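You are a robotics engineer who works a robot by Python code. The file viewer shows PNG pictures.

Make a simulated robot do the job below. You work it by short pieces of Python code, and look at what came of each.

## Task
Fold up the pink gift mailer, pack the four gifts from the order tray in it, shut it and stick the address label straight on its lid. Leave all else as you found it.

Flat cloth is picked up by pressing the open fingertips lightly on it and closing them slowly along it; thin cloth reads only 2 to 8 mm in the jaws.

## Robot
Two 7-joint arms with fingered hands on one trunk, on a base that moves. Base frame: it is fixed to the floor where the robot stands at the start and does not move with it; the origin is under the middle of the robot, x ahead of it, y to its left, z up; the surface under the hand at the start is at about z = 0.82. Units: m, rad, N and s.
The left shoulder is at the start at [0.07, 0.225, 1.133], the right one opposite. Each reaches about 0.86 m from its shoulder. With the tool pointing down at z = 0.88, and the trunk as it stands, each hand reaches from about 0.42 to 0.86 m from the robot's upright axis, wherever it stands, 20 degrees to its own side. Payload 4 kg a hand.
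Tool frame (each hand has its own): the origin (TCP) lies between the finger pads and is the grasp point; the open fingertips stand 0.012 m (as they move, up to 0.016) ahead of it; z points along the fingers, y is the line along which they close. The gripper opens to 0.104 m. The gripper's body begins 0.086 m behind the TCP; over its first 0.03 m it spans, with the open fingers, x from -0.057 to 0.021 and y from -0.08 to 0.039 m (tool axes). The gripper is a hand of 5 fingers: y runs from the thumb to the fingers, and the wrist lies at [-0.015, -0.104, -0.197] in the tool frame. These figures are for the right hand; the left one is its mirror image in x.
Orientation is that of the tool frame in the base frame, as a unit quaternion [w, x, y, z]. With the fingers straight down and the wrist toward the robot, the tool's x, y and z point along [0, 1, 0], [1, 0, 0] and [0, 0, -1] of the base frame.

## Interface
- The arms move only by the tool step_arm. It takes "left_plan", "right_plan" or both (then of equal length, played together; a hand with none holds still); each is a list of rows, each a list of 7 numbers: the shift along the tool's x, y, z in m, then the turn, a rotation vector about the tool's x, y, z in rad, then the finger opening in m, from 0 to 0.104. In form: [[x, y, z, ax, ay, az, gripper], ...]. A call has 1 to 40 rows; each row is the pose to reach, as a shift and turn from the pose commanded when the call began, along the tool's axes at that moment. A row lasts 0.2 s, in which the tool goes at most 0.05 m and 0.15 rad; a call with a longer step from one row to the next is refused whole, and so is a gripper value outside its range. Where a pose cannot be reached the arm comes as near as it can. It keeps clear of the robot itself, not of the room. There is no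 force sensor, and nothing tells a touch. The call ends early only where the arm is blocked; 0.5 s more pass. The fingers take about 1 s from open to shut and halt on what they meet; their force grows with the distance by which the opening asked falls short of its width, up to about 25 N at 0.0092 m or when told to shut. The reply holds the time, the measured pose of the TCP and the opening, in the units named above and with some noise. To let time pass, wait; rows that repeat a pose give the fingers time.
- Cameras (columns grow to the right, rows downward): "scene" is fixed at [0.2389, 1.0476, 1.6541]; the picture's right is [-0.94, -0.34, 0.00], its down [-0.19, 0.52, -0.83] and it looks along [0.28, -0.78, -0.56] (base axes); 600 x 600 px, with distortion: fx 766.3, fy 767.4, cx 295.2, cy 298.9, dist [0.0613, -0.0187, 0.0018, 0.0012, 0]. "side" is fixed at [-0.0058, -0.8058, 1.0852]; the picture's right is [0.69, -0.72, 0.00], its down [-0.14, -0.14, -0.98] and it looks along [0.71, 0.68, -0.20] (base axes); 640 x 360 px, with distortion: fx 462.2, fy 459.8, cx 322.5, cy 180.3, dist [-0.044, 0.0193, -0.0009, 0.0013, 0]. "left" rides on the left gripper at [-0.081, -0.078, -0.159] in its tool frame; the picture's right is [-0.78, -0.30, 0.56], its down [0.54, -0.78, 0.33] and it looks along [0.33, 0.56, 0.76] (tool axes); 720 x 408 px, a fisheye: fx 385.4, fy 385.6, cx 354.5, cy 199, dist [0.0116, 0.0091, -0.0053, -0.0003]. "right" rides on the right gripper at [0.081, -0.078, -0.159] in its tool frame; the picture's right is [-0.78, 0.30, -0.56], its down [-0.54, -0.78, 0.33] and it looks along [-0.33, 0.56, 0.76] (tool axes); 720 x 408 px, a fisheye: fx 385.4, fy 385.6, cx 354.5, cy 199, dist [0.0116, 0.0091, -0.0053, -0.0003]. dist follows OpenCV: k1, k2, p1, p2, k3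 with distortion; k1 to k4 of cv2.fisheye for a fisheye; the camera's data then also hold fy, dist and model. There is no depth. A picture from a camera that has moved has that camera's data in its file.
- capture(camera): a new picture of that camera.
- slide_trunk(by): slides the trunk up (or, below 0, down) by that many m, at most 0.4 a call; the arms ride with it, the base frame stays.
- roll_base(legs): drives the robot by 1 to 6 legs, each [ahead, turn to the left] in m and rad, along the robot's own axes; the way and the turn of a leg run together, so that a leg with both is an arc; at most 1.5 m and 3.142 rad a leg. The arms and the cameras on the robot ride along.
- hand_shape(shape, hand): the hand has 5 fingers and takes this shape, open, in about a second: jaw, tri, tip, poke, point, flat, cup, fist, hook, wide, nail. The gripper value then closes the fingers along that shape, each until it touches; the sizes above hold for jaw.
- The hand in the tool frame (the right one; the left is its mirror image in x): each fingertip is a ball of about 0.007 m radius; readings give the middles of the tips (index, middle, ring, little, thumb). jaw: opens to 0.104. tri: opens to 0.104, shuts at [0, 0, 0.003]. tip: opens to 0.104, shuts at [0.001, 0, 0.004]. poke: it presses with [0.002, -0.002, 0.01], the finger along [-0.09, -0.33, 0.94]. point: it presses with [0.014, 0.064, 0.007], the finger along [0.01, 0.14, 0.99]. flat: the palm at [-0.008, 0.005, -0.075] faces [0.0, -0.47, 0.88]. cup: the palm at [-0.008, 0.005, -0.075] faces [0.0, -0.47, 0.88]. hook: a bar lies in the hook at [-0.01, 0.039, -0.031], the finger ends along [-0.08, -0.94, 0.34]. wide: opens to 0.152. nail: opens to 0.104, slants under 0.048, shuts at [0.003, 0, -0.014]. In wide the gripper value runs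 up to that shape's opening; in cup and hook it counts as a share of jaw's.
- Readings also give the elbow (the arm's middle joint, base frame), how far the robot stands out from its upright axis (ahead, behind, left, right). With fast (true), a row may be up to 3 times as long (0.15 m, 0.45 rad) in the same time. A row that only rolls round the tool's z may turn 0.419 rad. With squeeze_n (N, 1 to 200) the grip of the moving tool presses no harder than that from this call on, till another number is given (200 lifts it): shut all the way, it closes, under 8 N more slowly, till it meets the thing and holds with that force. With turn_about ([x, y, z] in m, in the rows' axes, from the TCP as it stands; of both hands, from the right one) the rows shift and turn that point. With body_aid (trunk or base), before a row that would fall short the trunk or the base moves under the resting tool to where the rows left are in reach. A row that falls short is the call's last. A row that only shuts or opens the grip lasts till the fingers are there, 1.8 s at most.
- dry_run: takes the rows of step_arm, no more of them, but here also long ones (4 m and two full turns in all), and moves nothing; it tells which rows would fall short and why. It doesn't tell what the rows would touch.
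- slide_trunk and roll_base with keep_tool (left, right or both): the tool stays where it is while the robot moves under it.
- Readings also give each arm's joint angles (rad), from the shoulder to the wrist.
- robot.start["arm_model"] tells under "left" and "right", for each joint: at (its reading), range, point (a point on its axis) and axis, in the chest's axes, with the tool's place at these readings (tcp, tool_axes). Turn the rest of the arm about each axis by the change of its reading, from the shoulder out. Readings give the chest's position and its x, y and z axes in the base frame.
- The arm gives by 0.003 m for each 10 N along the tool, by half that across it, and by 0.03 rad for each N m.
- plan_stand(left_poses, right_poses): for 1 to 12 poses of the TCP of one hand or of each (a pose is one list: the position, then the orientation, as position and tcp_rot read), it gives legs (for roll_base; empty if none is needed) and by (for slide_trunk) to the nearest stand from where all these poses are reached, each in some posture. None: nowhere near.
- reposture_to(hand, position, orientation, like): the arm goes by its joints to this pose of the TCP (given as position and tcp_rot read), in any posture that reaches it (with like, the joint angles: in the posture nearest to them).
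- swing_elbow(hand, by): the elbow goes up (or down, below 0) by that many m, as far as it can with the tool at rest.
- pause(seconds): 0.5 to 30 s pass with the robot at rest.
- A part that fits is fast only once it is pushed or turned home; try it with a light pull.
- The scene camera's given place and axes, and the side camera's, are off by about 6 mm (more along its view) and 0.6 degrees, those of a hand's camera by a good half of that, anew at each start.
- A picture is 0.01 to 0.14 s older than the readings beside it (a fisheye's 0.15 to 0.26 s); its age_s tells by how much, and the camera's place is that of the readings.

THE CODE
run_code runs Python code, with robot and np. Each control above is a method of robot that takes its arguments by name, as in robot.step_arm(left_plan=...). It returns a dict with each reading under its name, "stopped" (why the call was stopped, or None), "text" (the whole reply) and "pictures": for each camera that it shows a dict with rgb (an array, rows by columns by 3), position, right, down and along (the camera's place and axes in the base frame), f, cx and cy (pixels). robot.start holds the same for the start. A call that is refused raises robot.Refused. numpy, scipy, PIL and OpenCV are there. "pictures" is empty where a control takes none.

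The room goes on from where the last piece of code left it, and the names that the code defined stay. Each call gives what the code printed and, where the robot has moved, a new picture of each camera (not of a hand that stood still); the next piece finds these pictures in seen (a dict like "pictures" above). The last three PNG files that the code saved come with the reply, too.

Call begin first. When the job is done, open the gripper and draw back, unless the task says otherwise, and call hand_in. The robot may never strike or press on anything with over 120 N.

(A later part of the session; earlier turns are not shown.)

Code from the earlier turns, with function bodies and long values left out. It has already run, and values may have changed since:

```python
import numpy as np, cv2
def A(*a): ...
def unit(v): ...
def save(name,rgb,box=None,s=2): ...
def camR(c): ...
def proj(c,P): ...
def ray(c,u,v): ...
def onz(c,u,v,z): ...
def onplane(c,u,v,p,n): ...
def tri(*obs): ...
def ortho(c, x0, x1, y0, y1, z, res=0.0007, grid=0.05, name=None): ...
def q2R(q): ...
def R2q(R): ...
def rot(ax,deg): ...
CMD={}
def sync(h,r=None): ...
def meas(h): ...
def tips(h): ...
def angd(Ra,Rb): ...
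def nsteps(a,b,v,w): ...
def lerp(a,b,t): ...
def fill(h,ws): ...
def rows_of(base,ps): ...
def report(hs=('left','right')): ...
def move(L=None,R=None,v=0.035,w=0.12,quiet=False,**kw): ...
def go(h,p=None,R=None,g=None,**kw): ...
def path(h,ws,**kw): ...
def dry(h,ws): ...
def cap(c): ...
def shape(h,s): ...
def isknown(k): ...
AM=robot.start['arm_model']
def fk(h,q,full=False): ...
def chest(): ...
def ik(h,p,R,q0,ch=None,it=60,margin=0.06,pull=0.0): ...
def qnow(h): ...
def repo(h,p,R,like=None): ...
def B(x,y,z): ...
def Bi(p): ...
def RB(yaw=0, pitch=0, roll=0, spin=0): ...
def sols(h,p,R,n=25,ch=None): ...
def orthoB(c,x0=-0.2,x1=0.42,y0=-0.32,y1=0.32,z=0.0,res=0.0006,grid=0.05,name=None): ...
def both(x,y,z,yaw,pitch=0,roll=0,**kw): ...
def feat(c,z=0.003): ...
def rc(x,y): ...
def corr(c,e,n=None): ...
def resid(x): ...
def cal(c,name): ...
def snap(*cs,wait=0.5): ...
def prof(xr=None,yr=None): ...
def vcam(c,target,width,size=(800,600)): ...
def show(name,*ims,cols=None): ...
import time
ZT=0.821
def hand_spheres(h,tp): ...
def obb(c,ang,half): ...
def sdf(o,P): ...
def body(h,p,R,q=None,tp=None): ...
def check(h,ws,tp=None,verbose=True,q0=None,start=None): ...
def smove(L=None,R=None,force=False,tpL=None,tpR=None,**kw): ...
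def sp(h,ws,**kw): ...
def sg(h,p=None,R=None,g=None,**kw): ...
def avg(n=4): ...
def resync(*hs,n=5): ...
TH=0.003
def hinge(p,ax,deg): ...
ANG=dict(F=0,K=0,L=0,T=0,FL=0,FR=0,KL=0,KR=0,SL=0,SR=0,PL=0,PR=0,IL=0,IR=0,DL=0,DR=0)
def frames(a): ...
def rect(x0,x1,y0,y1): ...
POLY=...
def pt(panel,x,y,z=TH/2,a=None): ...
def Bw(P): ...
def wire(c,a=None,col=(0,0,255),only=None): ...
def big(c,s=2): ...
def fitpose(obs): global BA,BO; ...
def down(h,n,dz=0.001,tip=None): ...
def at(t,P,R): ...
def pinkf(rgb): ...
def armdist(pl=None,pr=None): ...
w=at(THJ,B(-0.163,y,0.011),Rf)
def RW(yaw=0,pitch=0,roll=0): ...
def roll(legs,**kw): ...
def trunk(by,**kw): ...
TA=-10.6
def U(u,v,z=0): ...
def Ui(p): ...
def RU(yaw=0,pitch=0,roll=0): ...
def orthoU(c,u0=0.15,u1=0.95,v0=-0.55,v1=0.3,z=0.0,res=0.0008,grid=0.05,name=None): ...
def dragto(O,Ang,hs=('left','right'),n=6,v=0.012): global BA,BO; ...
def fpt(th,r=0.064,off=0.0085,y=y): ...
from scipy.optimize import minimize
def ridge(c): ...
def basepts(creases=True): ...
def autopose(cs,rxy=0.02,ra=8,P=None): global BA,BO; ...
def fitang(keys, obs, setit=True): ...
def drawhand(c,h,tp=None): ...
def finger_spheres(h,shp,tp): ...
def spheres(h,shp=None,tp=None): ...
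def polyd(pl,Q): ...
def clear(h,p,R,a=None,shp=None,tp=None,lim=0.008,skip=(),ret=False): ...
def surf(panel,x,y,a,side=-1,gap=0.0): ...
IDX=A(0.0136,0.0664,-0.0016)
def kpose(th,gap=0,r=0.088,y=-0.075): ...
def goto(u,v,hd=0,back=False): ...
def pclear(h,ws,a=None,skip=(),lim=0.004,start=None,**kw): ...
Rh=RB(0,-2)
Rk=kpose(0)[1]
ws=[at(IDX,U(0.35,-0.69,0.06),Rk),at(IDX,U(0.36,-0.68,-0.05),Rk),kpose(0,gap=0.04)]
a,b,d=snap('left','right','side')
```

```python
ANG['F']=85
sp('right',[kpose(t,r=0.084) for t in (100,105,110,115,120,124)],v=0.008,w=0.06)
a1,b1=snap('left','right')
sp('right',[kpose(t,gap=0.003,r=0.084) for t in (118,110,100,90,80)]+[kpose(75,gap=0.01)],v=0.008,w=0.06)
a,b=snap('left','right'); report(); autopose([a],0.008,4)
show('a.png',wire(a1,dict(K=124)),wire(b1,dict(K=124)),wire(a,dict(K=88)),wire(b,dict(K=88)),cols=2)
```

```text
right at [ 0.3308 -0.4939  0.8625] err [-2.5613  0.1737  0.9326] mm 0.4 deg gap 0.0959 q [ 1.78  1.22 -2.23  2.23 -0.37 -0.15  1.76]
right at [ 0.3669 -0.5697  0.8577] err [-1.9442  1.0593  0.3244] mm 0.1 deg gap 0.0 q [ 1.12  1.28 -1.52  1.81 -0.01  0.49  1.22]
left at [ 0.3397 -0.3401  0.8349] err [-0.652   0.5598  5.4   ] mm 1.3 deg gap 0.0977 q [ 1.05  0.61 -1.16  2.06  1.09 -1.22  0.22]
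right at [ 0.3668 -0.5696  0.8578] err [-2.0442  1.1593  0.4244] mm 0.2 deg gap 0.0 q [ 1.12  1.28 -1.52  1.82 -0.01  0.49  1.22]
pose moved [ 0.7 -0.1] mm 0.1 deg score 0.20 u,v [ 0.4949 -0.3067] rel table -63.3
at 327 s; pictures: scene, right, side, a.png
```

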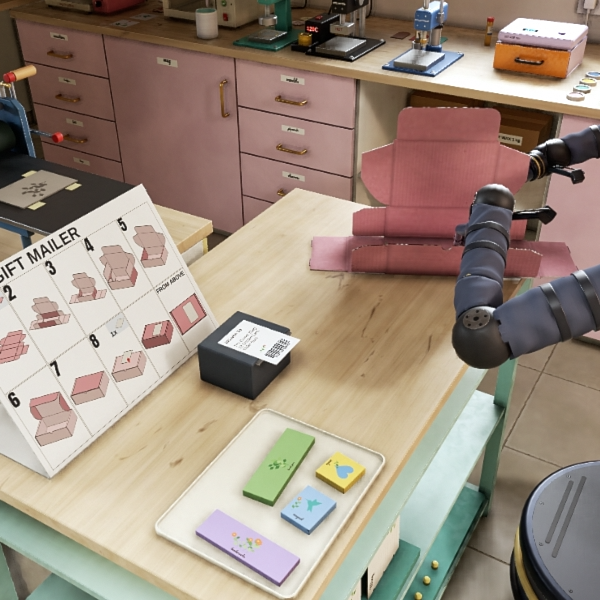

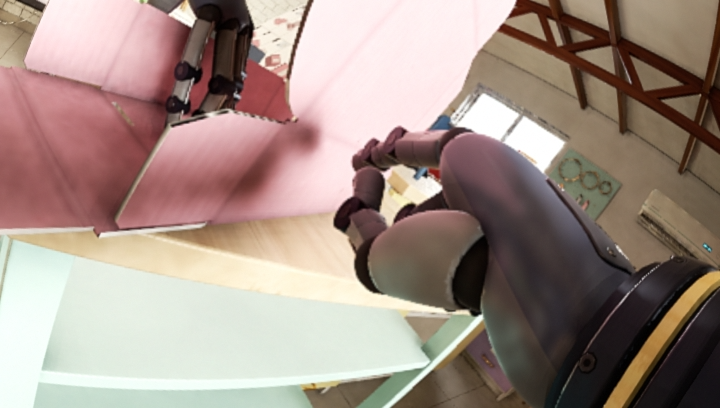

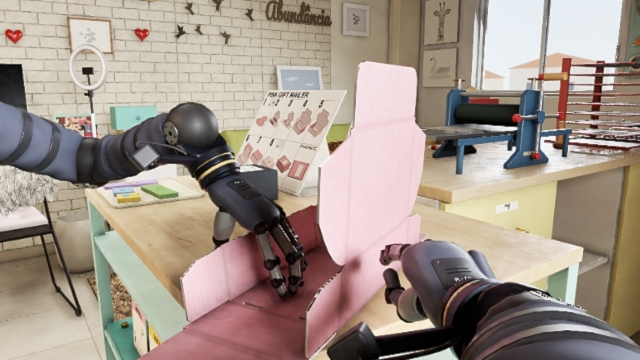

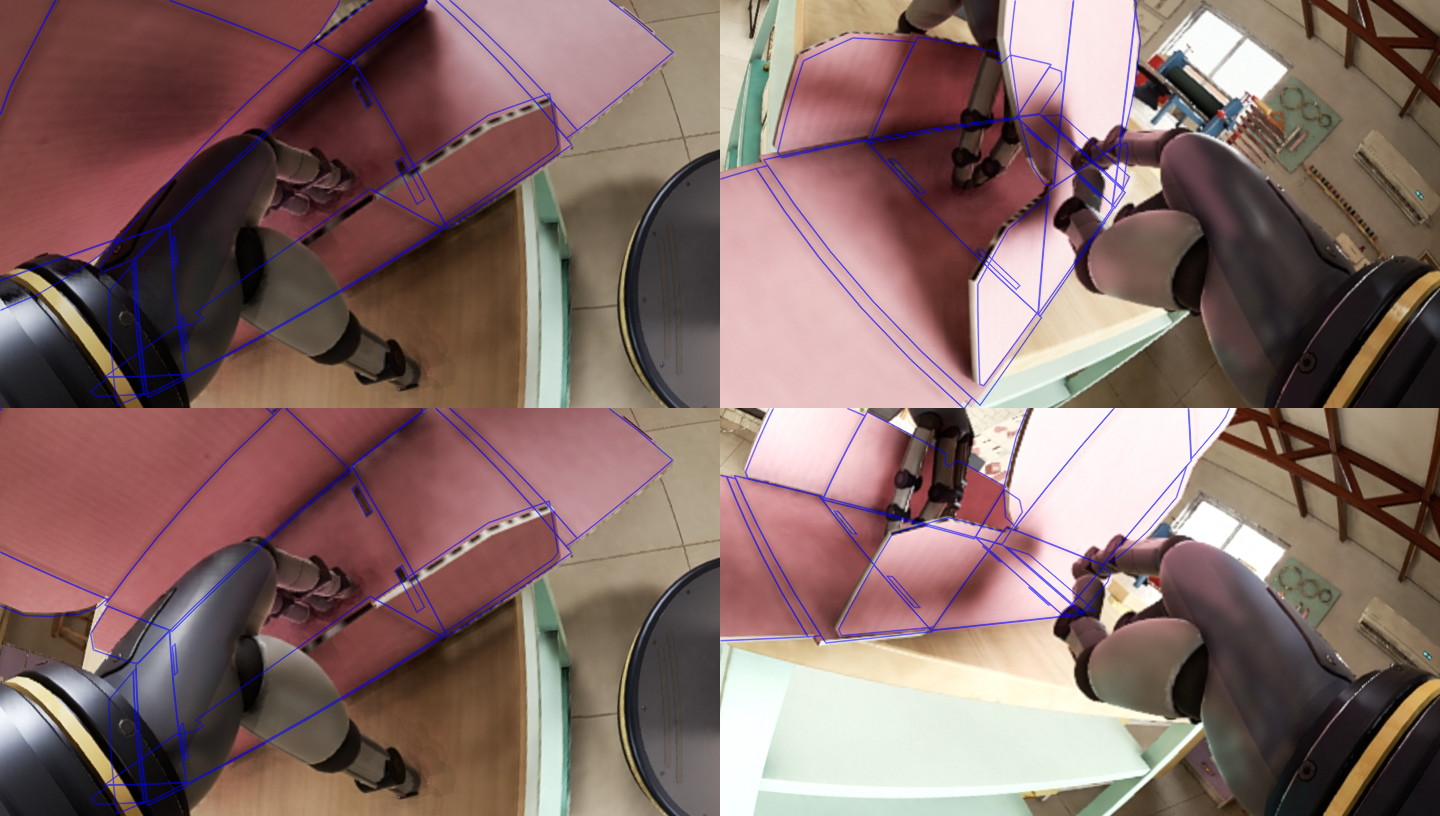

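```python
ANG['K']=88.5
def epose(h,ear,th,gap=0,r=0.056,z=0.03,yaw=None,pit=25):
    s=1 if ear[1]=='L' else -1; sx=1 if ear[0]=='K' else -1
    if yaw is None: yaw=-s*(np.interp(th,[0,90,130],[105,95,88]) if sx>0 else np.interp(th,[0,90,130],[55,72,85]))
    I=IDX*A(1 if h=='right' else -1,1,1)
    return at(I,surf(ear,sx*(0.075+z),s*(0.1147+r),{ear:th},gap=gap),RB(yaw,pit))
ws=[(CMD['left'][0]+A(0,0,0.088),None,0.085),(B(-0.012,0.0,0.10),RB(0,0)),(B(-0.008,0.0,0.03),)]
pclear('left',ws[1:],start=fill('left',ws)[0]); sp('left',ws,v=0.015)
sg('left',B(-0.008,0.0,0.0095),v=0.006); print(Bi(tips('left')))
for e in ('KR','FR'):
    for th in (0,30,60,90,110,128): print(e,th,clear('right',*epose('right',e,th),a={e:th},skip=('tip0',)),armdist(pr=epose('right',e,th)))
w1=[epose('right','KR',0,gap=0.025)]; pclear('right',w1)
check('right',w1+[epose('right','KR',t) for t in range(0,130,15)])
```

```text
left near: [(('F', 'tip4'), (3.5, 1))]
left at [ 0.4259 -0.3848  0.8518] err [-1.9463  0.018   0.8   ] mm 0.3 deg gap 0.0853 q [ 1.15  0.44 -1.13  1.68  1.2  -1.2   0.01]
left at [ 0.4268 -0.3825  0.8335] err [-1.0463  2.318   3.    ] mm 0.6 deg gap 0.0854 q [ 1.12  0.44 -1.14  1.67  1.17 -1.17 -0.  ]
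[[ 0.0396 -0.0067  0.0085]
 [ 0.0397  0.0101  0.0088]
 [ 0.0403  0.0277  0.0114]
 [ 0.0395  0.043   0.0277]
 [-0.0605 -0.      0.0092]]
KR 0 [(2.4, 'KR', 'f0dip')] (0.16, 'tip0', 'tip0')
KR 30 [(7.3, 'KR', 'f0dip')] (0.152, 'tip0', 'tip0')
KR 60 [] (0.135, 'tip0', 'tip0')
KR 90 [] (0.11, 'tip0', 'tip0')
KR 110 [] (0.091, 'tip0', 'tip0')
KR 128 [(6.4, 'DR', 'knuckle')] (0.074, 'tip0', 'tip0')
FR 0 [(4.6, 'FR', 'f0dip')] (0.134, 'cam', 'knuckle')
FR 30 [] (0.13, 'cam', 'knuckle')
FR 60 [] (0.12, 'cam', 'knuckle')
FR 90 [] (0.106, 'cam', 'knuckle')
FR 110 [] (0.092, 'thumb0', 'tip0')
FR 128 [] (0.078, 'thumb0', 'tip0')
right check: ikerr 0.0888 (first 0) jointmargin 0.02 qend [ 1.75  0.97 -2.4   2.49 -0.22 -0.99  1.85] {('table', 'body'): (0.0163, 'thumb1', 9), ('table', 'tip'): (0.02, 'tip0', 2)}
at 334 s; pictures: scene, left, side
```

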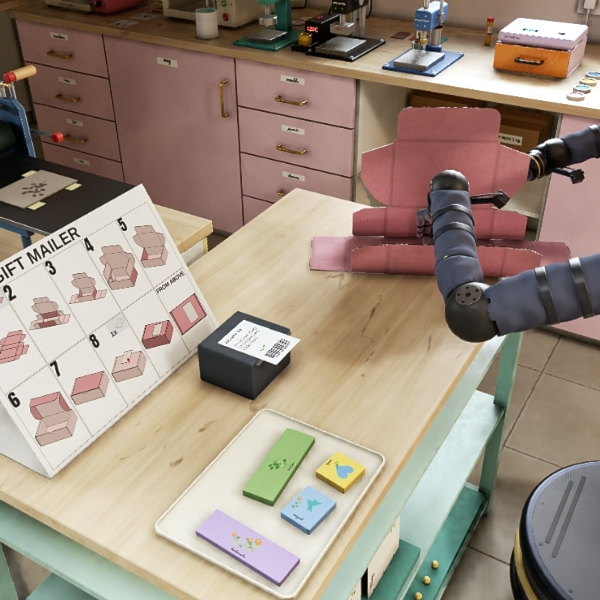

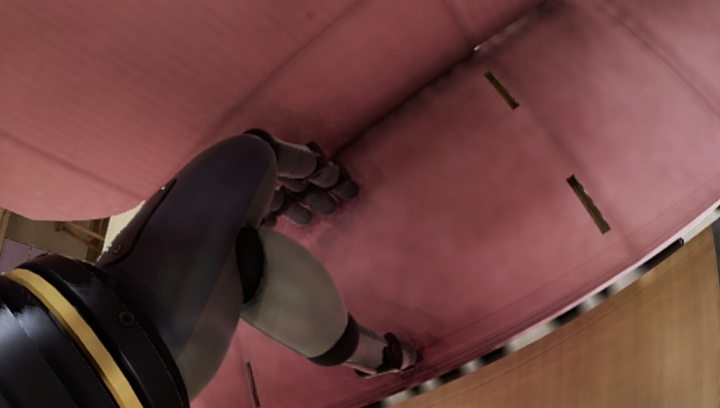

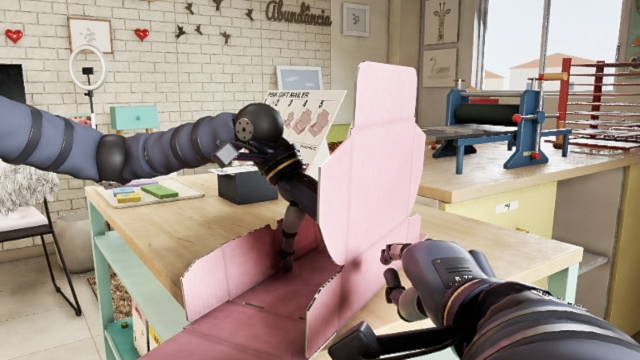

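```python
def standtest(cands,LR):
    c,C=chest()
    for dz,du,dv in cands:
        ch=(c+rot('z',TA)@A(du,dv,dz),C); s=''
        for h,ps in LR.items():
            q=qnow(h); em=0; mm=9; rg=A(AM[h]['range']); ez=9
            for p in ps:
                q,e,pts=ik(h,p[0],p[1],q,ch,pull=0.2,margin=0.02); em=max(em,e); mm=min(mm,np.min(np.minimum(q-rg[:,0],rg[:,1]-q))); ez=min(ez,pts[3][2]-ZT)
            s+=' %s err %.3f margin %.2f elbowz %.2f'%(h,em,mm,ez)
        print((dz,du,dv),s)
ps=[epose('right',e,t) for e in ('KR','FR') for t in (0,45,90,128)]
standtest([(0.19,0,0),(0.22,0,0),(0.19,-0.05,0),(0.15,-0.08,0)],dict(right=ps,left=[CMD['left']]))
```

```text
(0.19, 0, 0)  right err 0.000 margin 0.43 elbowz 0.17 left err 0.000 margin 0.75 elbowz 0.24
(0.22, 0, 0)  right err 0.000 margin 0.06 elbowz 0.19 left err 0.000 margin 0.72 elbowz 0.26
(0.19, -0.05, 0)  right err 0.000 margin 0.48 elbowz 0.15 left err 0.000 margin 0.64 elbowz 0.26
(0.15, -0.08, 0)  right err 0.000 margin 0.40 elbowz 0.10 left err 0.000 margin 0.61 elbowz 0.24
at 334 s; pictures: none, as the robot has not moved
```

```python
sg('left',B(-0.008,0.0,0.025),v=0.006)
trunk(0.19,keep_tool='both'); resync('left','right',n=1)
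sg('left',B(-0.008,0.0,0.0085),v=0.006)
sp('right',[epose('right','KR',0,gap=0.02)],v=0.02)
sp('right',[epose('right','KR',t) for t in list(range(0,121,10))+[127]],v=0.008,w=0.06)
a1,b1=snap('left','right')
sp('right',[epose('right','KR',t,gap=0.003) for t in (115,100,85)]+[epose('right','KR',80,gap=0.03)],v=0.01)
a,b=snap('left','right'); autopose([a],0.008,4)
show('a.png',wire(a1,dict(KR=127)),wire(b1,dict(KR=127)),wire(a,dict(KR=90)),wire(b,dict(KR=90)),cols=2)
```

```text
left at [ 0.4264 -0.3841  0.8466] err [-1.4463  0.718   0.6   ] mm 0.5 deg gap 0.0855 q [ 1.14  0.44 -1.13  1.68  1.19 -1.19  0.01]
None [-0.0999, -0.2682, 1.281] {}
left at [ 0.4257 -0.3833  0.8463] err [-2.1463  1.518   0.3   ] mm 0.4 deg gap 0.0855 q [ 0.87  0.38 -1.26  1.41  1.04 -0.84 -0.19]
right at [ 0.3676 -0.5717  0.8574] err [-1.2442 -0.9407  0.0244] mm 0.2 deg gap 0.0 q [ 0.7   0.97 -1.41  1.34  0.16  0.7   0.77]
left at [ 0.4285 -0.387   0.8336] err [ 0.6537 -2.182   4.1   ] mm 0.5 deg gap 0.0851 q [ 0.85  0.36 -1.26  1.37  1.04 -0.81 -0.22]
right at [ 0.2499 -0.5822  0.8198] err [-1.6541  1.6977 -0.9322] mm 0.2 deg gap 0.0 q [ 0.02  1.17 -0.86  1.85  0.52  0.1   0.29]
right at [ 0.2988 -0.4698  0.8251] err [-0.4277  1.6435  2.3171] mm 0.4 deg gap 0.0 q [-0.28  0.43 -0.38  1.98  0.18 -0.46  0.1 ]
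right at [ 0.2318 -0.4991  0.8234] err [-0.389   1.2725  0.6531] mm 0.3 deg gap 0.0962 q [-0.43  0.72 -0.39  2.06  0.33 -0.26  0.11]
pose moved [2.5 0. ] mm -0.7 deg score 0.33 u,v [ 0.4961 -0.3089] rel table -64.0
at 351 s; pictures: scene, right, left, side, a.png
```

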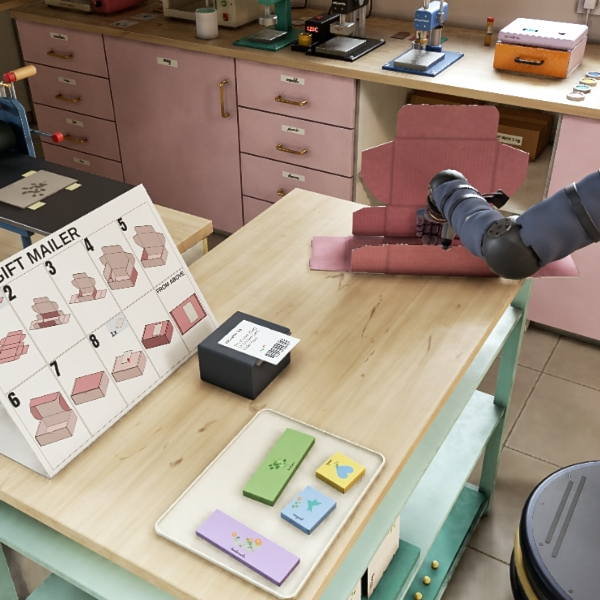

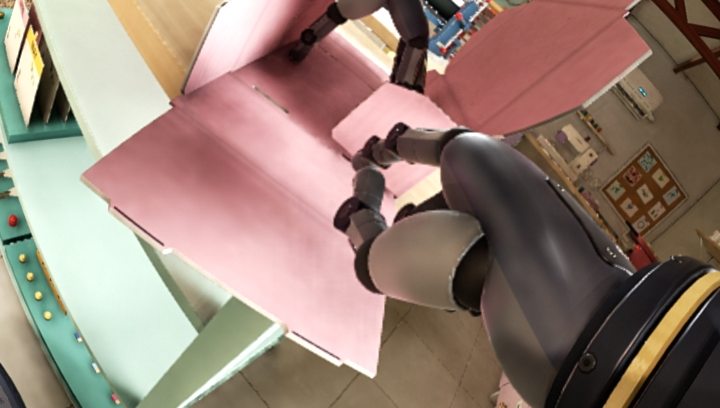

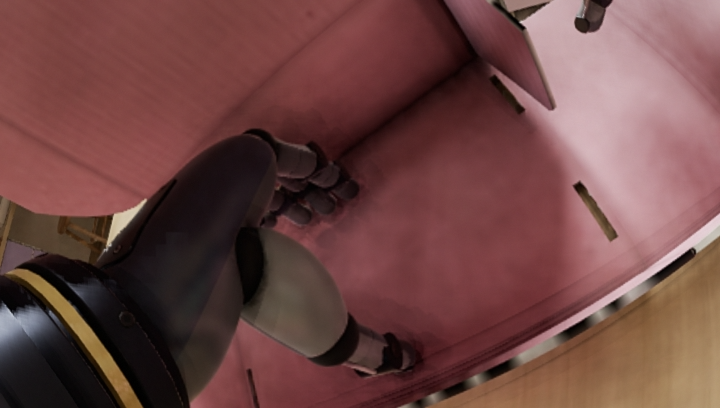

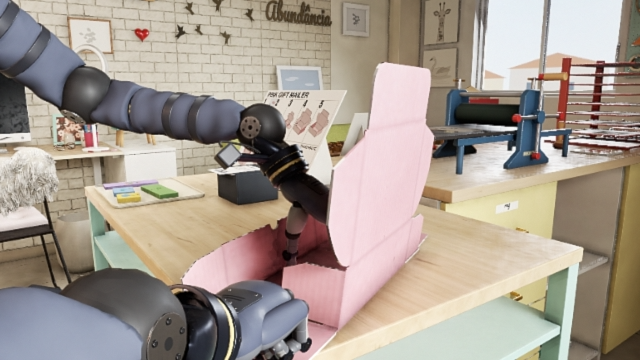

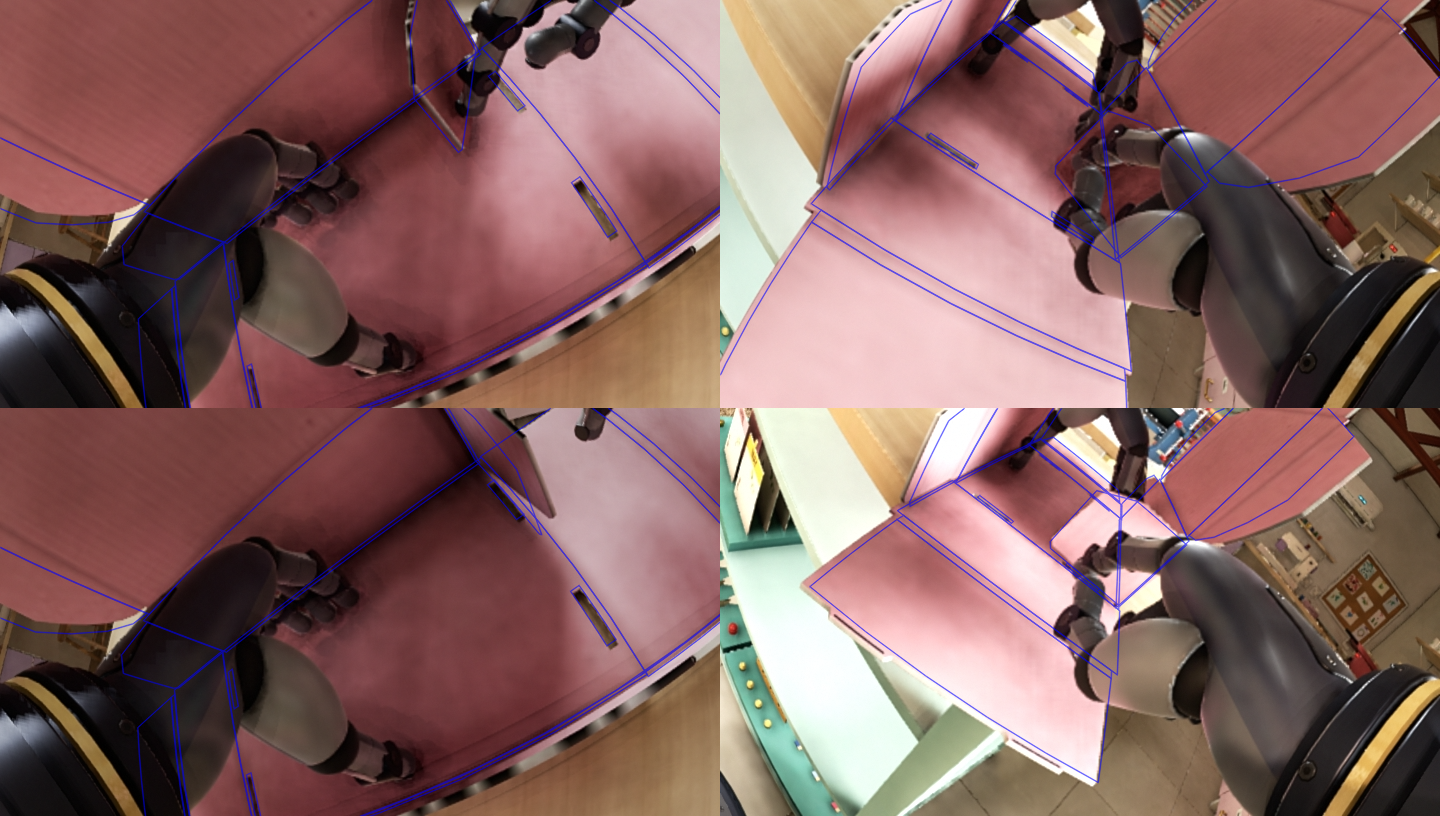

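```python
lib7=r'''
HE={'F':[(-.0765,None)],'K':[(.0765,None),(.1512,None)],'L':[(.1512,None)]}
def edgepts(k,n=0.006):
    pl=A(POLY[k]); out=[]
    for i in range(len(pl)):
        p,q=pl[i],pl[(i+1)%len(pl)]; L=np.linalg.norm(q-p)
        m=max(1,int(L/n))
        for t in (np.arange(m)+.5)/m: out.append(np.r_[p+(q-p)*t,(q-p)/L])
    return np.array(out)
EP={k:edgepts(k) for k in POLY}
def occl(c,W,T,own):
    o=Bi(c['position']); P=Bi(W); hid=np.zeros(len(P),bool)
    for k,pl in POLY.items():
        if k==own: continue
        Ri=T[k][:3,:3]; a=(o-T[k][:3,3])@Ri; b=(P-T[k][:3,3])@Ri; dz=b[:,2]-a[2]
        t=(TH/2-a[2])/np.where(np.abs(dz)<1e-9,1e-9,dz); Q=a+(b-a)*t[:,None]
        hid|=(t>0)&((1-t)*np.linalg.norm(b-a,axis=1)>0.008)&(polyd(pl,Q)<-TH/2+1e-6)
    for h in ('left','right'):
        p,R=meas(h); L=[(p+R@x,r) for x,r,n in spheres(h)]+[(x,r) for x,r,n in body(h,p,R,qnow(h)) if n in('fore','elbow')]
        D=W-c['position']; n=np.linalg.norm(D,axis=1); D=D/n[:,None]
        for x,r in L:
            w=x-c['position']
            if np.linalg.norm(w)<r+0.03: continue
            s=D@w; hid|=(s>0)&(s<n)&((w@w-s*s)<(r+0.002)**2)
    return hid
def autoang(cs,spec,span=15,verbose=True):
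    # spec: list of (keys, panels)
    G=[]
    for c in cs:
        lab=cv2.cvtColor(c['rgb'].astype(np.float32)/255,cv2.COLOR_RGB2Lab)*A(.5,1,1).astype(np.float32); lab=cv2.GaussianBlur(lab,(0,0),0.8)
        G.append((cv2.Sobel(lab,-1,1,0)/8,cv2.Sobel(lab,-1,0,1)/8))
    import itertools
    for keys,panels in spec:
        T0=frames(ANG); vis={}
        for i,c in enumerate(cs):
            for k in panels:
                E=EP[k]; W=Bw(np.c_[E[:,:2],np.full(len(E),TH/2)]@T0[k][:3,:3].T+T0[k][:3,3]); vis[i,k]=~occl(c,W,T0,k)
        def sc(x):
            T=frames({**ANG,**dict(zip(keys,x))}); s=0; n=1e-9
            for i,c in enumerate(cs):
                for k in panels:
                    E=EP[k][vis[i,k]]
                    if not len(E): continue
                    for z in (0,TH):
                        P=np.c_[E[:,:2],np.full(len(E),z)]; P2=P+np.c_[E[:,2:]*0.001,np.zeros(len(E))]
                        uv=proj(c,Bw(P@T[k][:3,:3].T+T[k][:3,3])); t=proj(c,Bw(P2@T[k][:3,:3].T+T[k][:3,3]))-uv; t/=np.linalg.norm(t,axis=1,keepdims=True)+1e-9
                        H,Wd=G[i][0].shape[:2]; ok=(uv[:,0]>1)&(uv[:,0]<Wd-2)&(uv[:,1]>1)&(uv[:,1]<H-2); n+=len(ok)
                        if not ok.any(): continue
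                        m=uv[ok].astype(np.float32)[None]
                        g=cv2.remap(G[i][0],m,None,cv2.INTER_LINEAR)[0]*t[ok,1:2]-cv2.remap(G[i][1],m,None,cv2.INTER_LINEAR)[0]*t[ok,0:1]
                        s+=np.minimum(np.linalg.norm(g,axis=1),3).sum()
            return s/n
        st=1 if len(keys)==1 else 1.5
        X=list(itertools.product(*[ANG[k]+np.arange(-span,span+.1,st) for k in keys])); s=np.array([sc(x) for x in X]); x=X[s.argmax()]
        r=minimize(lambda x:-sc(x),x,method='Nelder-Mead',options=dict(initial_simplex=np.vstack([x,A(x)+np.eye(len(keys))*.7]),xatol=.1,fatol=1e-3))
        ANG.update({k:round(float(v),1) for k,v in zip(keys,r.x)})
        if verbose: print({k:ANG[k] for k in keys},'score %.2f (median %.2f)'%(-r.fun,np.median(s)))
'''
exec(lib7); open('lib7.py','w').write(lib7)
d,s_=cal(seen['side'],'side'),cal(seen['scene'],'scene'); ANG['KR']=85; ANG['K']=85
t0=time.time(); autoang([a,b,d,s_],[(['K','L'],['L','T','DL','DR','K','KL'])],8); autoang([a,b,d,s_],[(['KR'],['KR']),(['F'],['F','FL','FR'])]); print(time.time()-t0)
show('a.png',wire(a),wire(b),wire(vcam(d,B(0,0,0.12),0.6,(720,408))),wire(vcam(s_,B(0,0,0.12),0.7,(720,408))),cols=2)
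```

```text
{'K': 86.1, 'L': -3.0} score 1.03 (median 0.80)
{'KR': 95.0} score 1.86 (median 1.66)
{'F': 82.2} score 1.32 (median 1.00)
3.530216932296753
at 351 s; pictures: a.png
```

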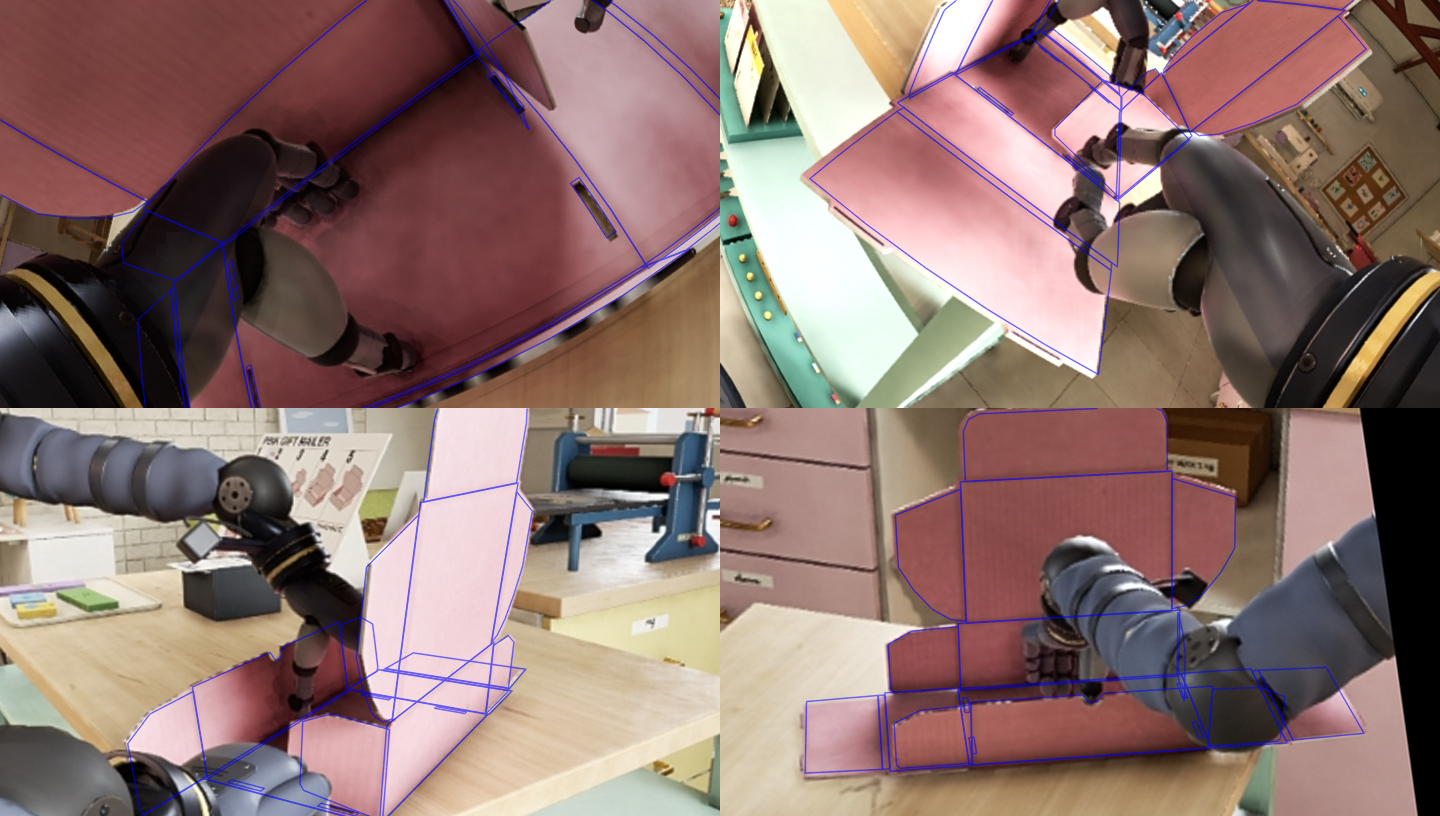

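```python
ANG['KR']=80; fitang(['KR'],[(a,552,108,'KR',0.081,-0.1855)])
def epose(h,ear,th,gap=0,r=0.056,z=0.03,yaw=None,pit=None):
    s=1 if ear[1]=='L' else -1; sx=1 if ear[0]=='K' else -1
    if yaw is None: yaw=-s*(np.interp(th,[0,90,145],[105,90,70]) if sx>0 else np.interp(th,[0,90,145],[55,72,92]))
    if pit is None: pit=np.interp(th,[0,90,145],[25,25,32]) if sx>0 else np.interp(th,[0,90,145],[25,25,20])
    I=IDX*A(1 if h=='right' else -1,1,1)
    return at(I,surf(ear,sx*(0.075+z),s*(0.1147+r),{ear:th},gap=gap),RB(yaw,pit))
for e in ('KR','FR'):
    for th in (90,120,142): print(e,th,clear('right',*epose('right',e,th),a={e:th},skip=('tip0',)),armdist(pr=epose('right',e,th)))
sp('right',[epose('right','KR',t) for t in (80,90,100,110,120,130,136,141)],v=0.008,w=0.06)
a1,=snap('left',wait=1.5)
sp('right',[epose('right','KR',t,gap=0.003) for t in (130,115,100,85)]+[epose('right','KR',80,gap=0.04)],v=0.01)
ANG['KR']=92
a,b=snap('left','right')
w=[at(IDX,B(-0.02,-0.215,0.04),RB(72,25)),at(IDX,B(-0.10,-0.215,0.04),RB(55,25)),epose('right','FR',0,gap=0.012)]
pclear('right',w); check('right',w+[epose('right','FR',t) for t in range(0,143,20)])
show('a.png',wire(a1,dict(KR=141)),wire(a))
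```

```text
{'KR': np.float64(83.1)} res [3.1 3.5]
KR 90 [] (0.11, 'knuckle', 'tip0')
KR 120 [] (0.082, 'tip0', 'tip0')
KR 142 [] (0.063, 'tip0', 'tip0')
FR 90 [] (0.102, 'cam', 'knuckle')
FR 120 [] (0.082, 'thumb0', 'tip0')
FR 142 [(-4.3, 'KR', 'f2pip')] (0.066, 'thumb0', 'tip0')
right check: ikerr 0.0000 (first None) jointmargin 0.35 qend [-0.43 -0.05 -0.19  1.91 -0.19 -0.3   0.07] {('table', 'body'): (0.0038, 'thumb1', 7), ('table', 'tip'): (0.0223, 'tip0', 0)} BAD
right check: ikerr 0.0000 (first None) jointmargin 0.35 qend [-0.43 -0.05 -0.19  1.91 -0.19 -0.3   0.07] {('table', 'body'): (0.0038, 'thumb1', 7), ('table', 'tip'): (0.0223, 'tip0', 0)} BAD
Traceback (most recent call last):
  File "code57", line 11, in <module>
    sp('right',[epose('right','KR',t) for t in (80,90,100,110,120,130,136,141)],v=0.008,w=0.06)
    ~~^^^^^^^^^^^^^^^^^^^^^^^^^^^^^^^^^^^^^^^^^^^^^^^^^^^^^^^^^^^^^^^^^^^^^^^^^^^^^^^^^^^^^^^^^
RuntimeError: path check failed
at 351 s; pictures: none, as the robot has not moved
```

```python
def body(h,p,R,q=None,tp=None):
    L=[(p+R@c,r,n if not (n[:2] in('f0','f1','f2','f3') and n[2:] in('dip','b') or n in('thb','thip')) else 'tip_'+n) for c,r,n in spheres(h,None,tp)]
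    if q is not None:
        c,C=chest(); pts=fk(h,q,True)[2]@C.T+c
        L.append((pts[3],.062,'elbow'))
        for t in (.25,.5,.75): L.append((pts[3]+(pts[5]-pts[3])*t,.052,'fore'))
    return L
def epose(h,ear,th,gap=0,r=0.056,z=0.03,yaw=None,pit=None):
    s=1 if ear[1]=='L' else -1; sx=1 if ear[0]=='K' else -1
    if yaw is None: yaw=-s*(np.interp(th,[0,90,145],[105,90,70]) if sx>0 else np.interp(th,[0,90,145],[55,72,82]))
    if pit is None: pit=np.interp(th,[0,90,145],[25,25,30]) if sx>0 else 25
    I=IDX*A(1 if h=='right' else -1,1,1)
    return at(I,surf(ear,sx*(0.075+z),s*(0.1147+r),{ear:th},gap=gap),RB(yaw,pit))
sp('right',[epose('right','KR',t) for t in (80,90,100,110,120,130,136,141)],v=0.008,w=0.06)
a1,=snap('left',wait=1.5)
sp('right',[epose('right','KR',t,gap=0.003) for t in (130,115,100,85)]+[epose('right','KR',80,gap=0.04)],v=0.01)
ANG['KR']=92
a,b=snap('left','right')
w=[at(IDX,B(-0.02,-0.215,0.04),RB(72,25)),at(IDX,B(-0.10,-0.215,0.04),RB(55,25)),epose('right','FR',0,gap=0.012)]
pclear('right',w); check('right',w+[epose('right','FR',t) for t in range(0,143,20)])
for th in (120,141): print(clear('right',*epose('right','FR',th),a={'FR':th},skip=('tip0',)))
show('a.png',wire(a1,dict(KR=141)),wire(a))
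```

```text
right at [ 0.3096 -0.4593  0.8208] err [0.4486 1.7661 1.2448] mm 0.2 deg gap 0.0 q [-0.42 -0.03 -0.22  1.94 -0.22 -0.37  0.13]
right at [ 0.2208 -0.5016  0.8273] err [0.4711 0.1884 2.6998] mm 0.2 deg gap 0.0959 q [-0.53  0.62 -0.3   2.1   0.2  -0.3   0.16]
right check: ikerr 0.0002 (first None) jointmargin 0.02 qend [-0.33  0.22 -0.53  2.01  2.74  0.58 -2.67] {('table', 'tip'): (0.0233, 'tip0', 4)} 
[]
[(7.7, 'FR', 'f0dip')]
at 360 s; pictures: scene, right, side, a.png
```

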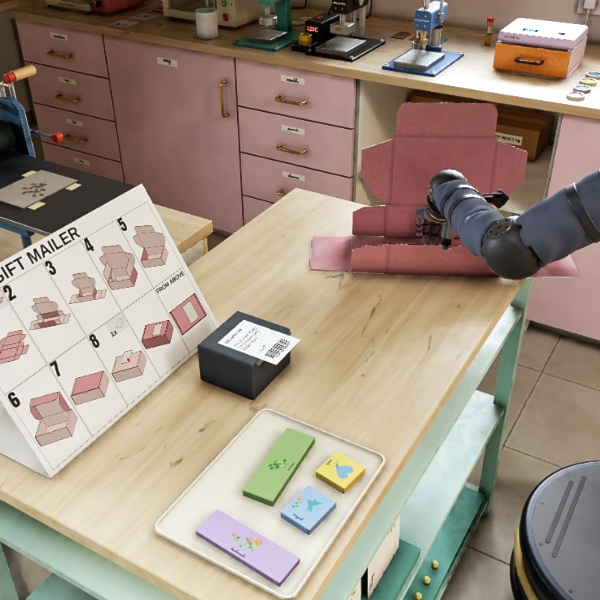

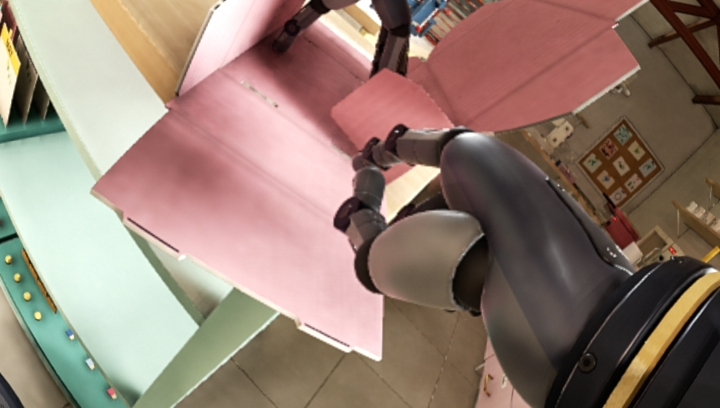

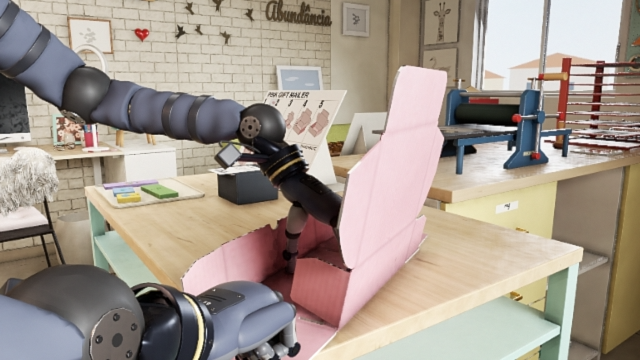

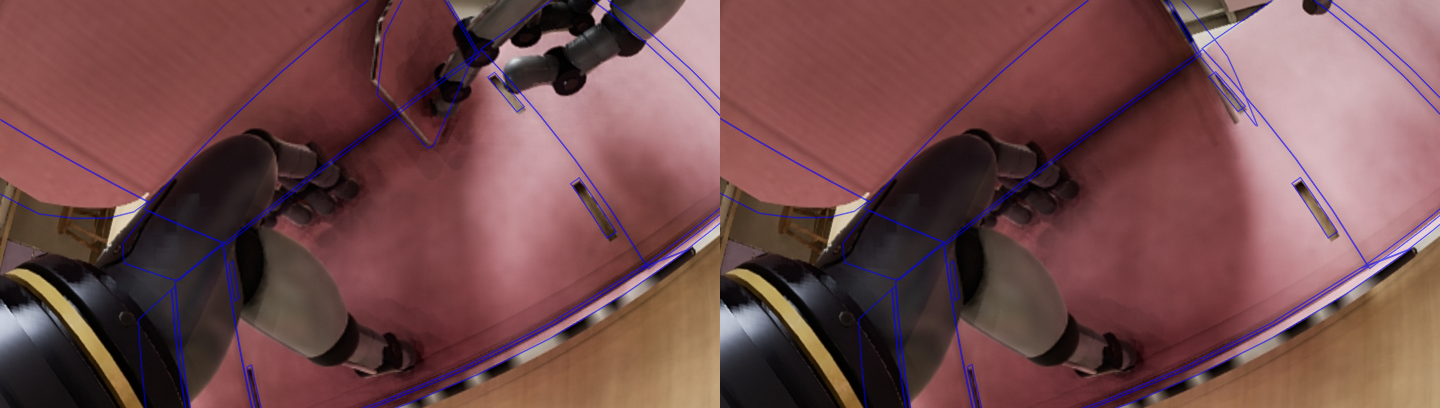

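```python
def lidang(c):
    autoang([c],[(['K','L'],['L','T','DL','DR','K'])],7)
ANG['K']=80
d0=cal(seen['side'],'side'); lidang(d0)
d1,=snap('side',wait=10); lidang(d1)
d2,a=snap('side','left',wait=20); lidang(d2)
show('a.png',*[wire(x)[40:340,260:480] for x in (d0,d1,d2)],cv2.resize(a['rgb'],(530,300)))
```

```text
{'K': 80.3, 'L': -1.3} score 1.30 (median 0.92)
{'K': 80.3, 'L': -1.2} score 1.29 (median 0.89)
{'K': 80.3, 'L': -1.2} score 1.28 (median 0.89)
at 390 s; pictures: scene, side, a.png
```

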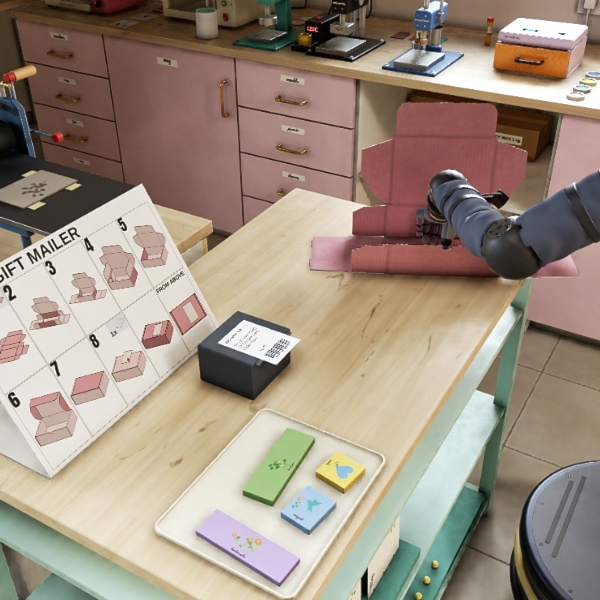

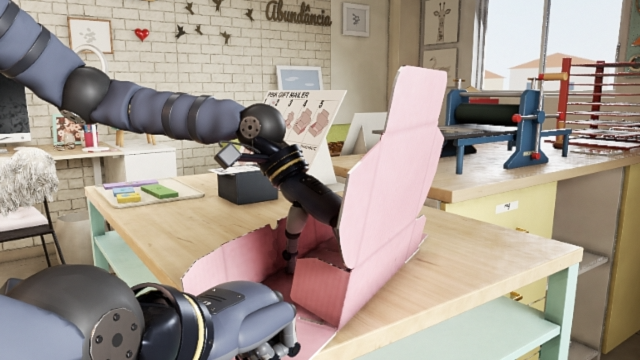

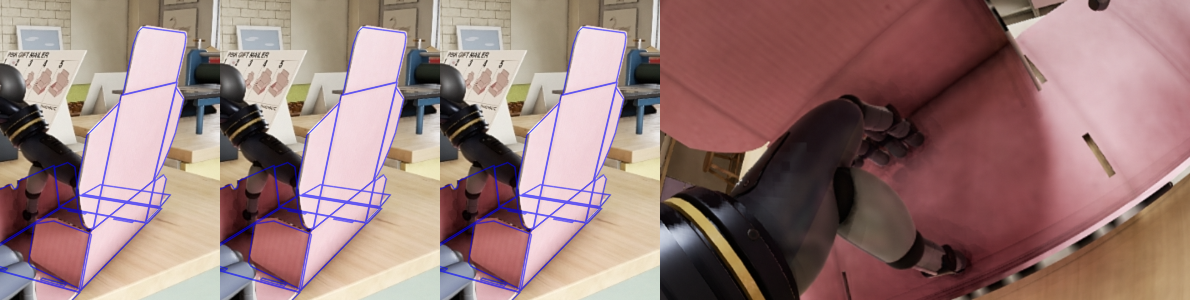

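```python
ANG['KR']=101
w=[at(IDX,B(-0.02,-0.215,0.04),RB(72,25)),at(IDX,B(-0.10,-0.215,0.04),RB(55,25)),epose('right','FR',0,gap=0.012)]
w2=[epose('right','FR',t) for t in list(range(0,131,10))+[135]]
print(dry('right',w+w2))
pclear('right',w); sp('right',w,v=0.02)
sp('right',w2,v=0.008,w=0.06)
a1,=snap('left',wait=1.0)
sp('right',[epose('right','FR',t,gap=0.003) for t in (125,115,100,85)]+[epose('right','FR',80,gap=0.04)],v=0.01)
a,b,d=snap('left','right','side'); ANG['FR']=92; autopose([a,b],0.006,3)
autoang([a,b,d],[(['F'],['F','FL']),(['FR'],['FR'])],10)
show('a.png',wire(a1,dict(FR=135)),wire(a),wire(b),wire(vcam(d,B(0,0,0.08),0.5,(720,408))),cols=2)
```

```text
every row is in reach
right fingertips at the last pose, as now bent (base frame): [[0.34, -0.382, 0.855], [0.256, -0.412, 0.877], [0.252, -0.429, 0.881], [0.251, -0.441, 0.885], [0.3, -0.381, 0.866]]
right at [ 0.1793 -0.3349  0.82  ] err [0.4579 1.1429 1.5578] mm 0.3 deg gap 0.0959 q [-0.34  0.21 -1.09  1.92 -1.26 -1.28  1.4 ]
right at [ 0.2846 -0.4005  0.8267] err [-0.7292  1.3629 -0.7141] mm 0.2 deg gap 0.0001 q [-0.    0.56 -0.99  2.02 -0.65 -0.85  1.15]
right at [ 0.1954 -0.4161  0.8267] err [ 0.0675  0.6004 -0.866 ] mm 0.4 deg gap 0.0959 q [-0.28  0.59 -0.98  2.14 -0.98 -1.    1.35]
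pose moved [-1.1  0. ] mm -0.9 deg score 0.53 u,v [ 0.4956 -0.308 ] rel table -64.9
{'F': 79.8} score 1.03 (median 0.84)
{'FR': 91.6} score 1.98 (median 1.69)
at 405 s; pictures: scene, right, side, a.png
```

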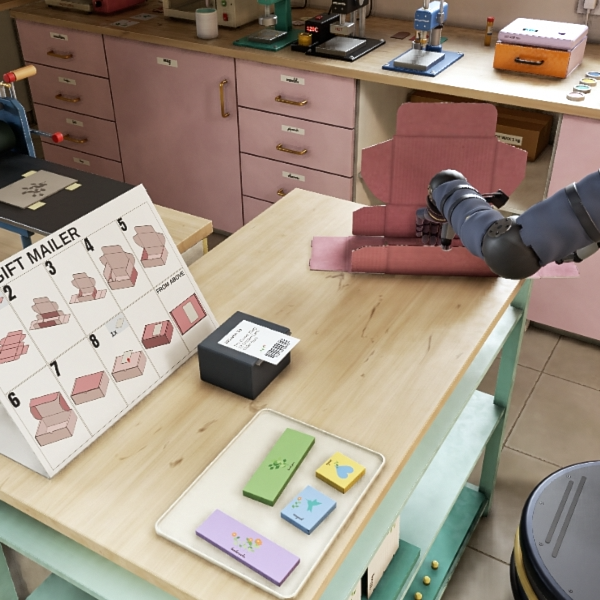

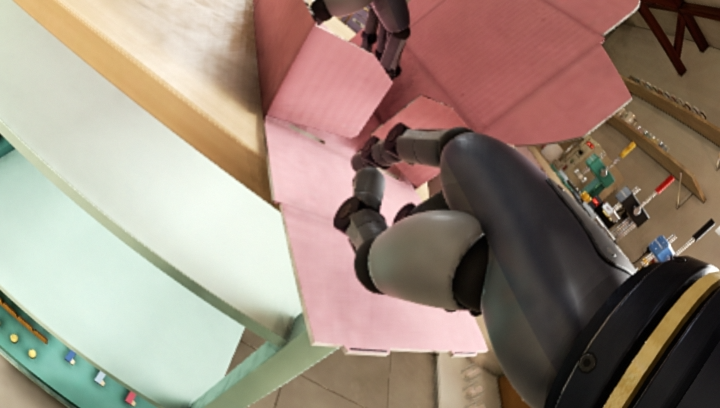

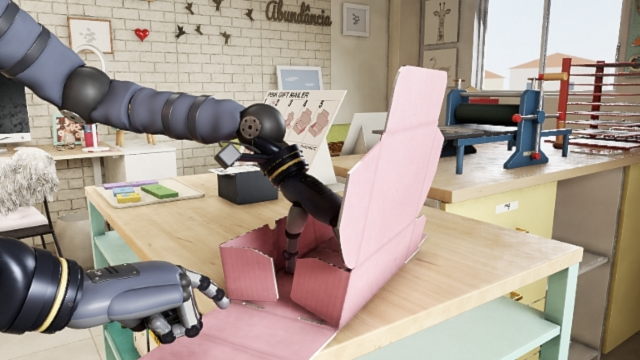

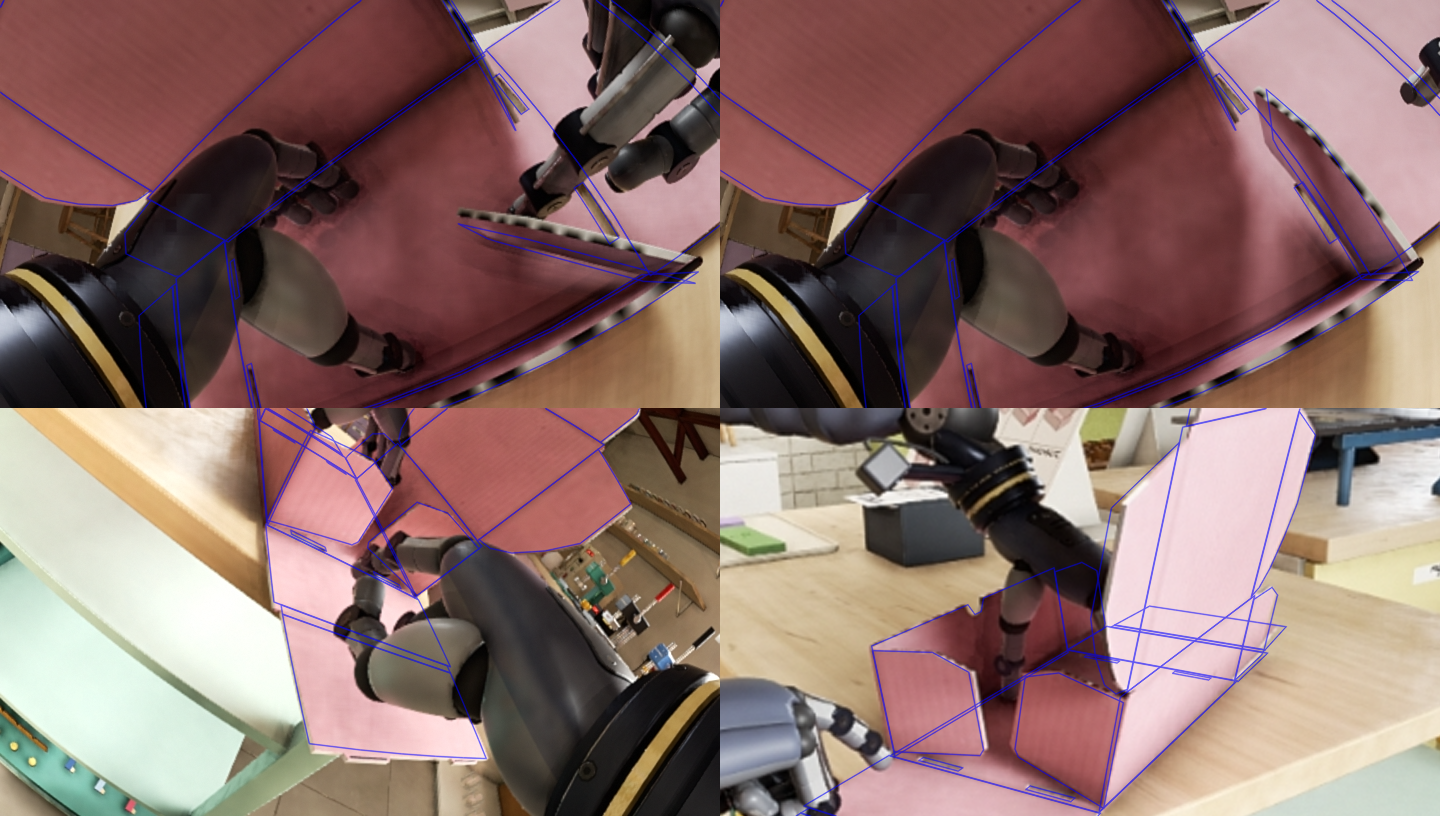

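```python
ANG['L']=-1
def fw(th,gap=0,y=-0.092): return at(IDX,surf('F',-0.0765-0.058,y,dict(F=th),gap=gap),RB(45,20))
def ki(th,gap=0): return at(IDX,surf('KR',0.075+0.055,-0.1147-0.045,dict(KR=th),side=1,gap=gap),RB(52,-5))
w=[at(IDX,B(-0.05,-0.17,0.06),RB(60,22)),at(IDX,B(-0.115,-0.14,0.06),RB(45,20)),fw(80,0.012)]
pclear('right',w); print(armdist(pr=fw(92)))
sp('right',w,v=0.02); sp('right',[fw(80),fw(93)],v=0.005); sp('right',[fw(80,0.012)],v=0.008); ANG['F']=86
p,R=ki(101,0.006)
w=[at(IDX,B(-0.115,-0.12,0.11),RB(45,10)),(p+A(0,0,0.05),R),(p,R)]
pclear('right',w); print(armdist(pr=(p,R)),clear('right',*ki(89),dict(KR=89),skip=('tip0',)))
check('right',w)
```

```text
(0.043, 'cam', 'knuckle')
right at [ 0.2539 -0.2932  0.8516] err [-0.5793  0.7505 -0.2454] mm 0.1 deg gap 0.0959 q [-0.03 -0.04 -1.16  1.78 -1.03 -1.62  1.33]
right at [ 0.2606 -0.317   0.8582] err [-0.1003  0.9651  1.5483] mm 0.2 deg gap 0.0959 q [-0.02  0.02 -1.13  1.84 -0.99 -1.62  1.3 ]
right at [ 0.2553 -0.2921  0.8524] err [0.8207 1.8505 0.5546] mm 0.2 deg gap 0.0 q [ 0.   -0.02 -1.19  1.78 -1.   -1.66  1.35]
right near: [(('KR', 'f0dip'), (-0.1, 2)), (('KR', 'tip0'), (2.3, 2))]
(0.044, 'cam', 'cam') [(-4.9, 'KR', 'f0dip')]
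right check: ikerr 0.0000 (first None) jointmargin 0.14 qend [ 0.05  0.14 -0.56  2.13 -0.25 -1.69  0.72] {}
at 411 s; pictures: scene, right, side
```

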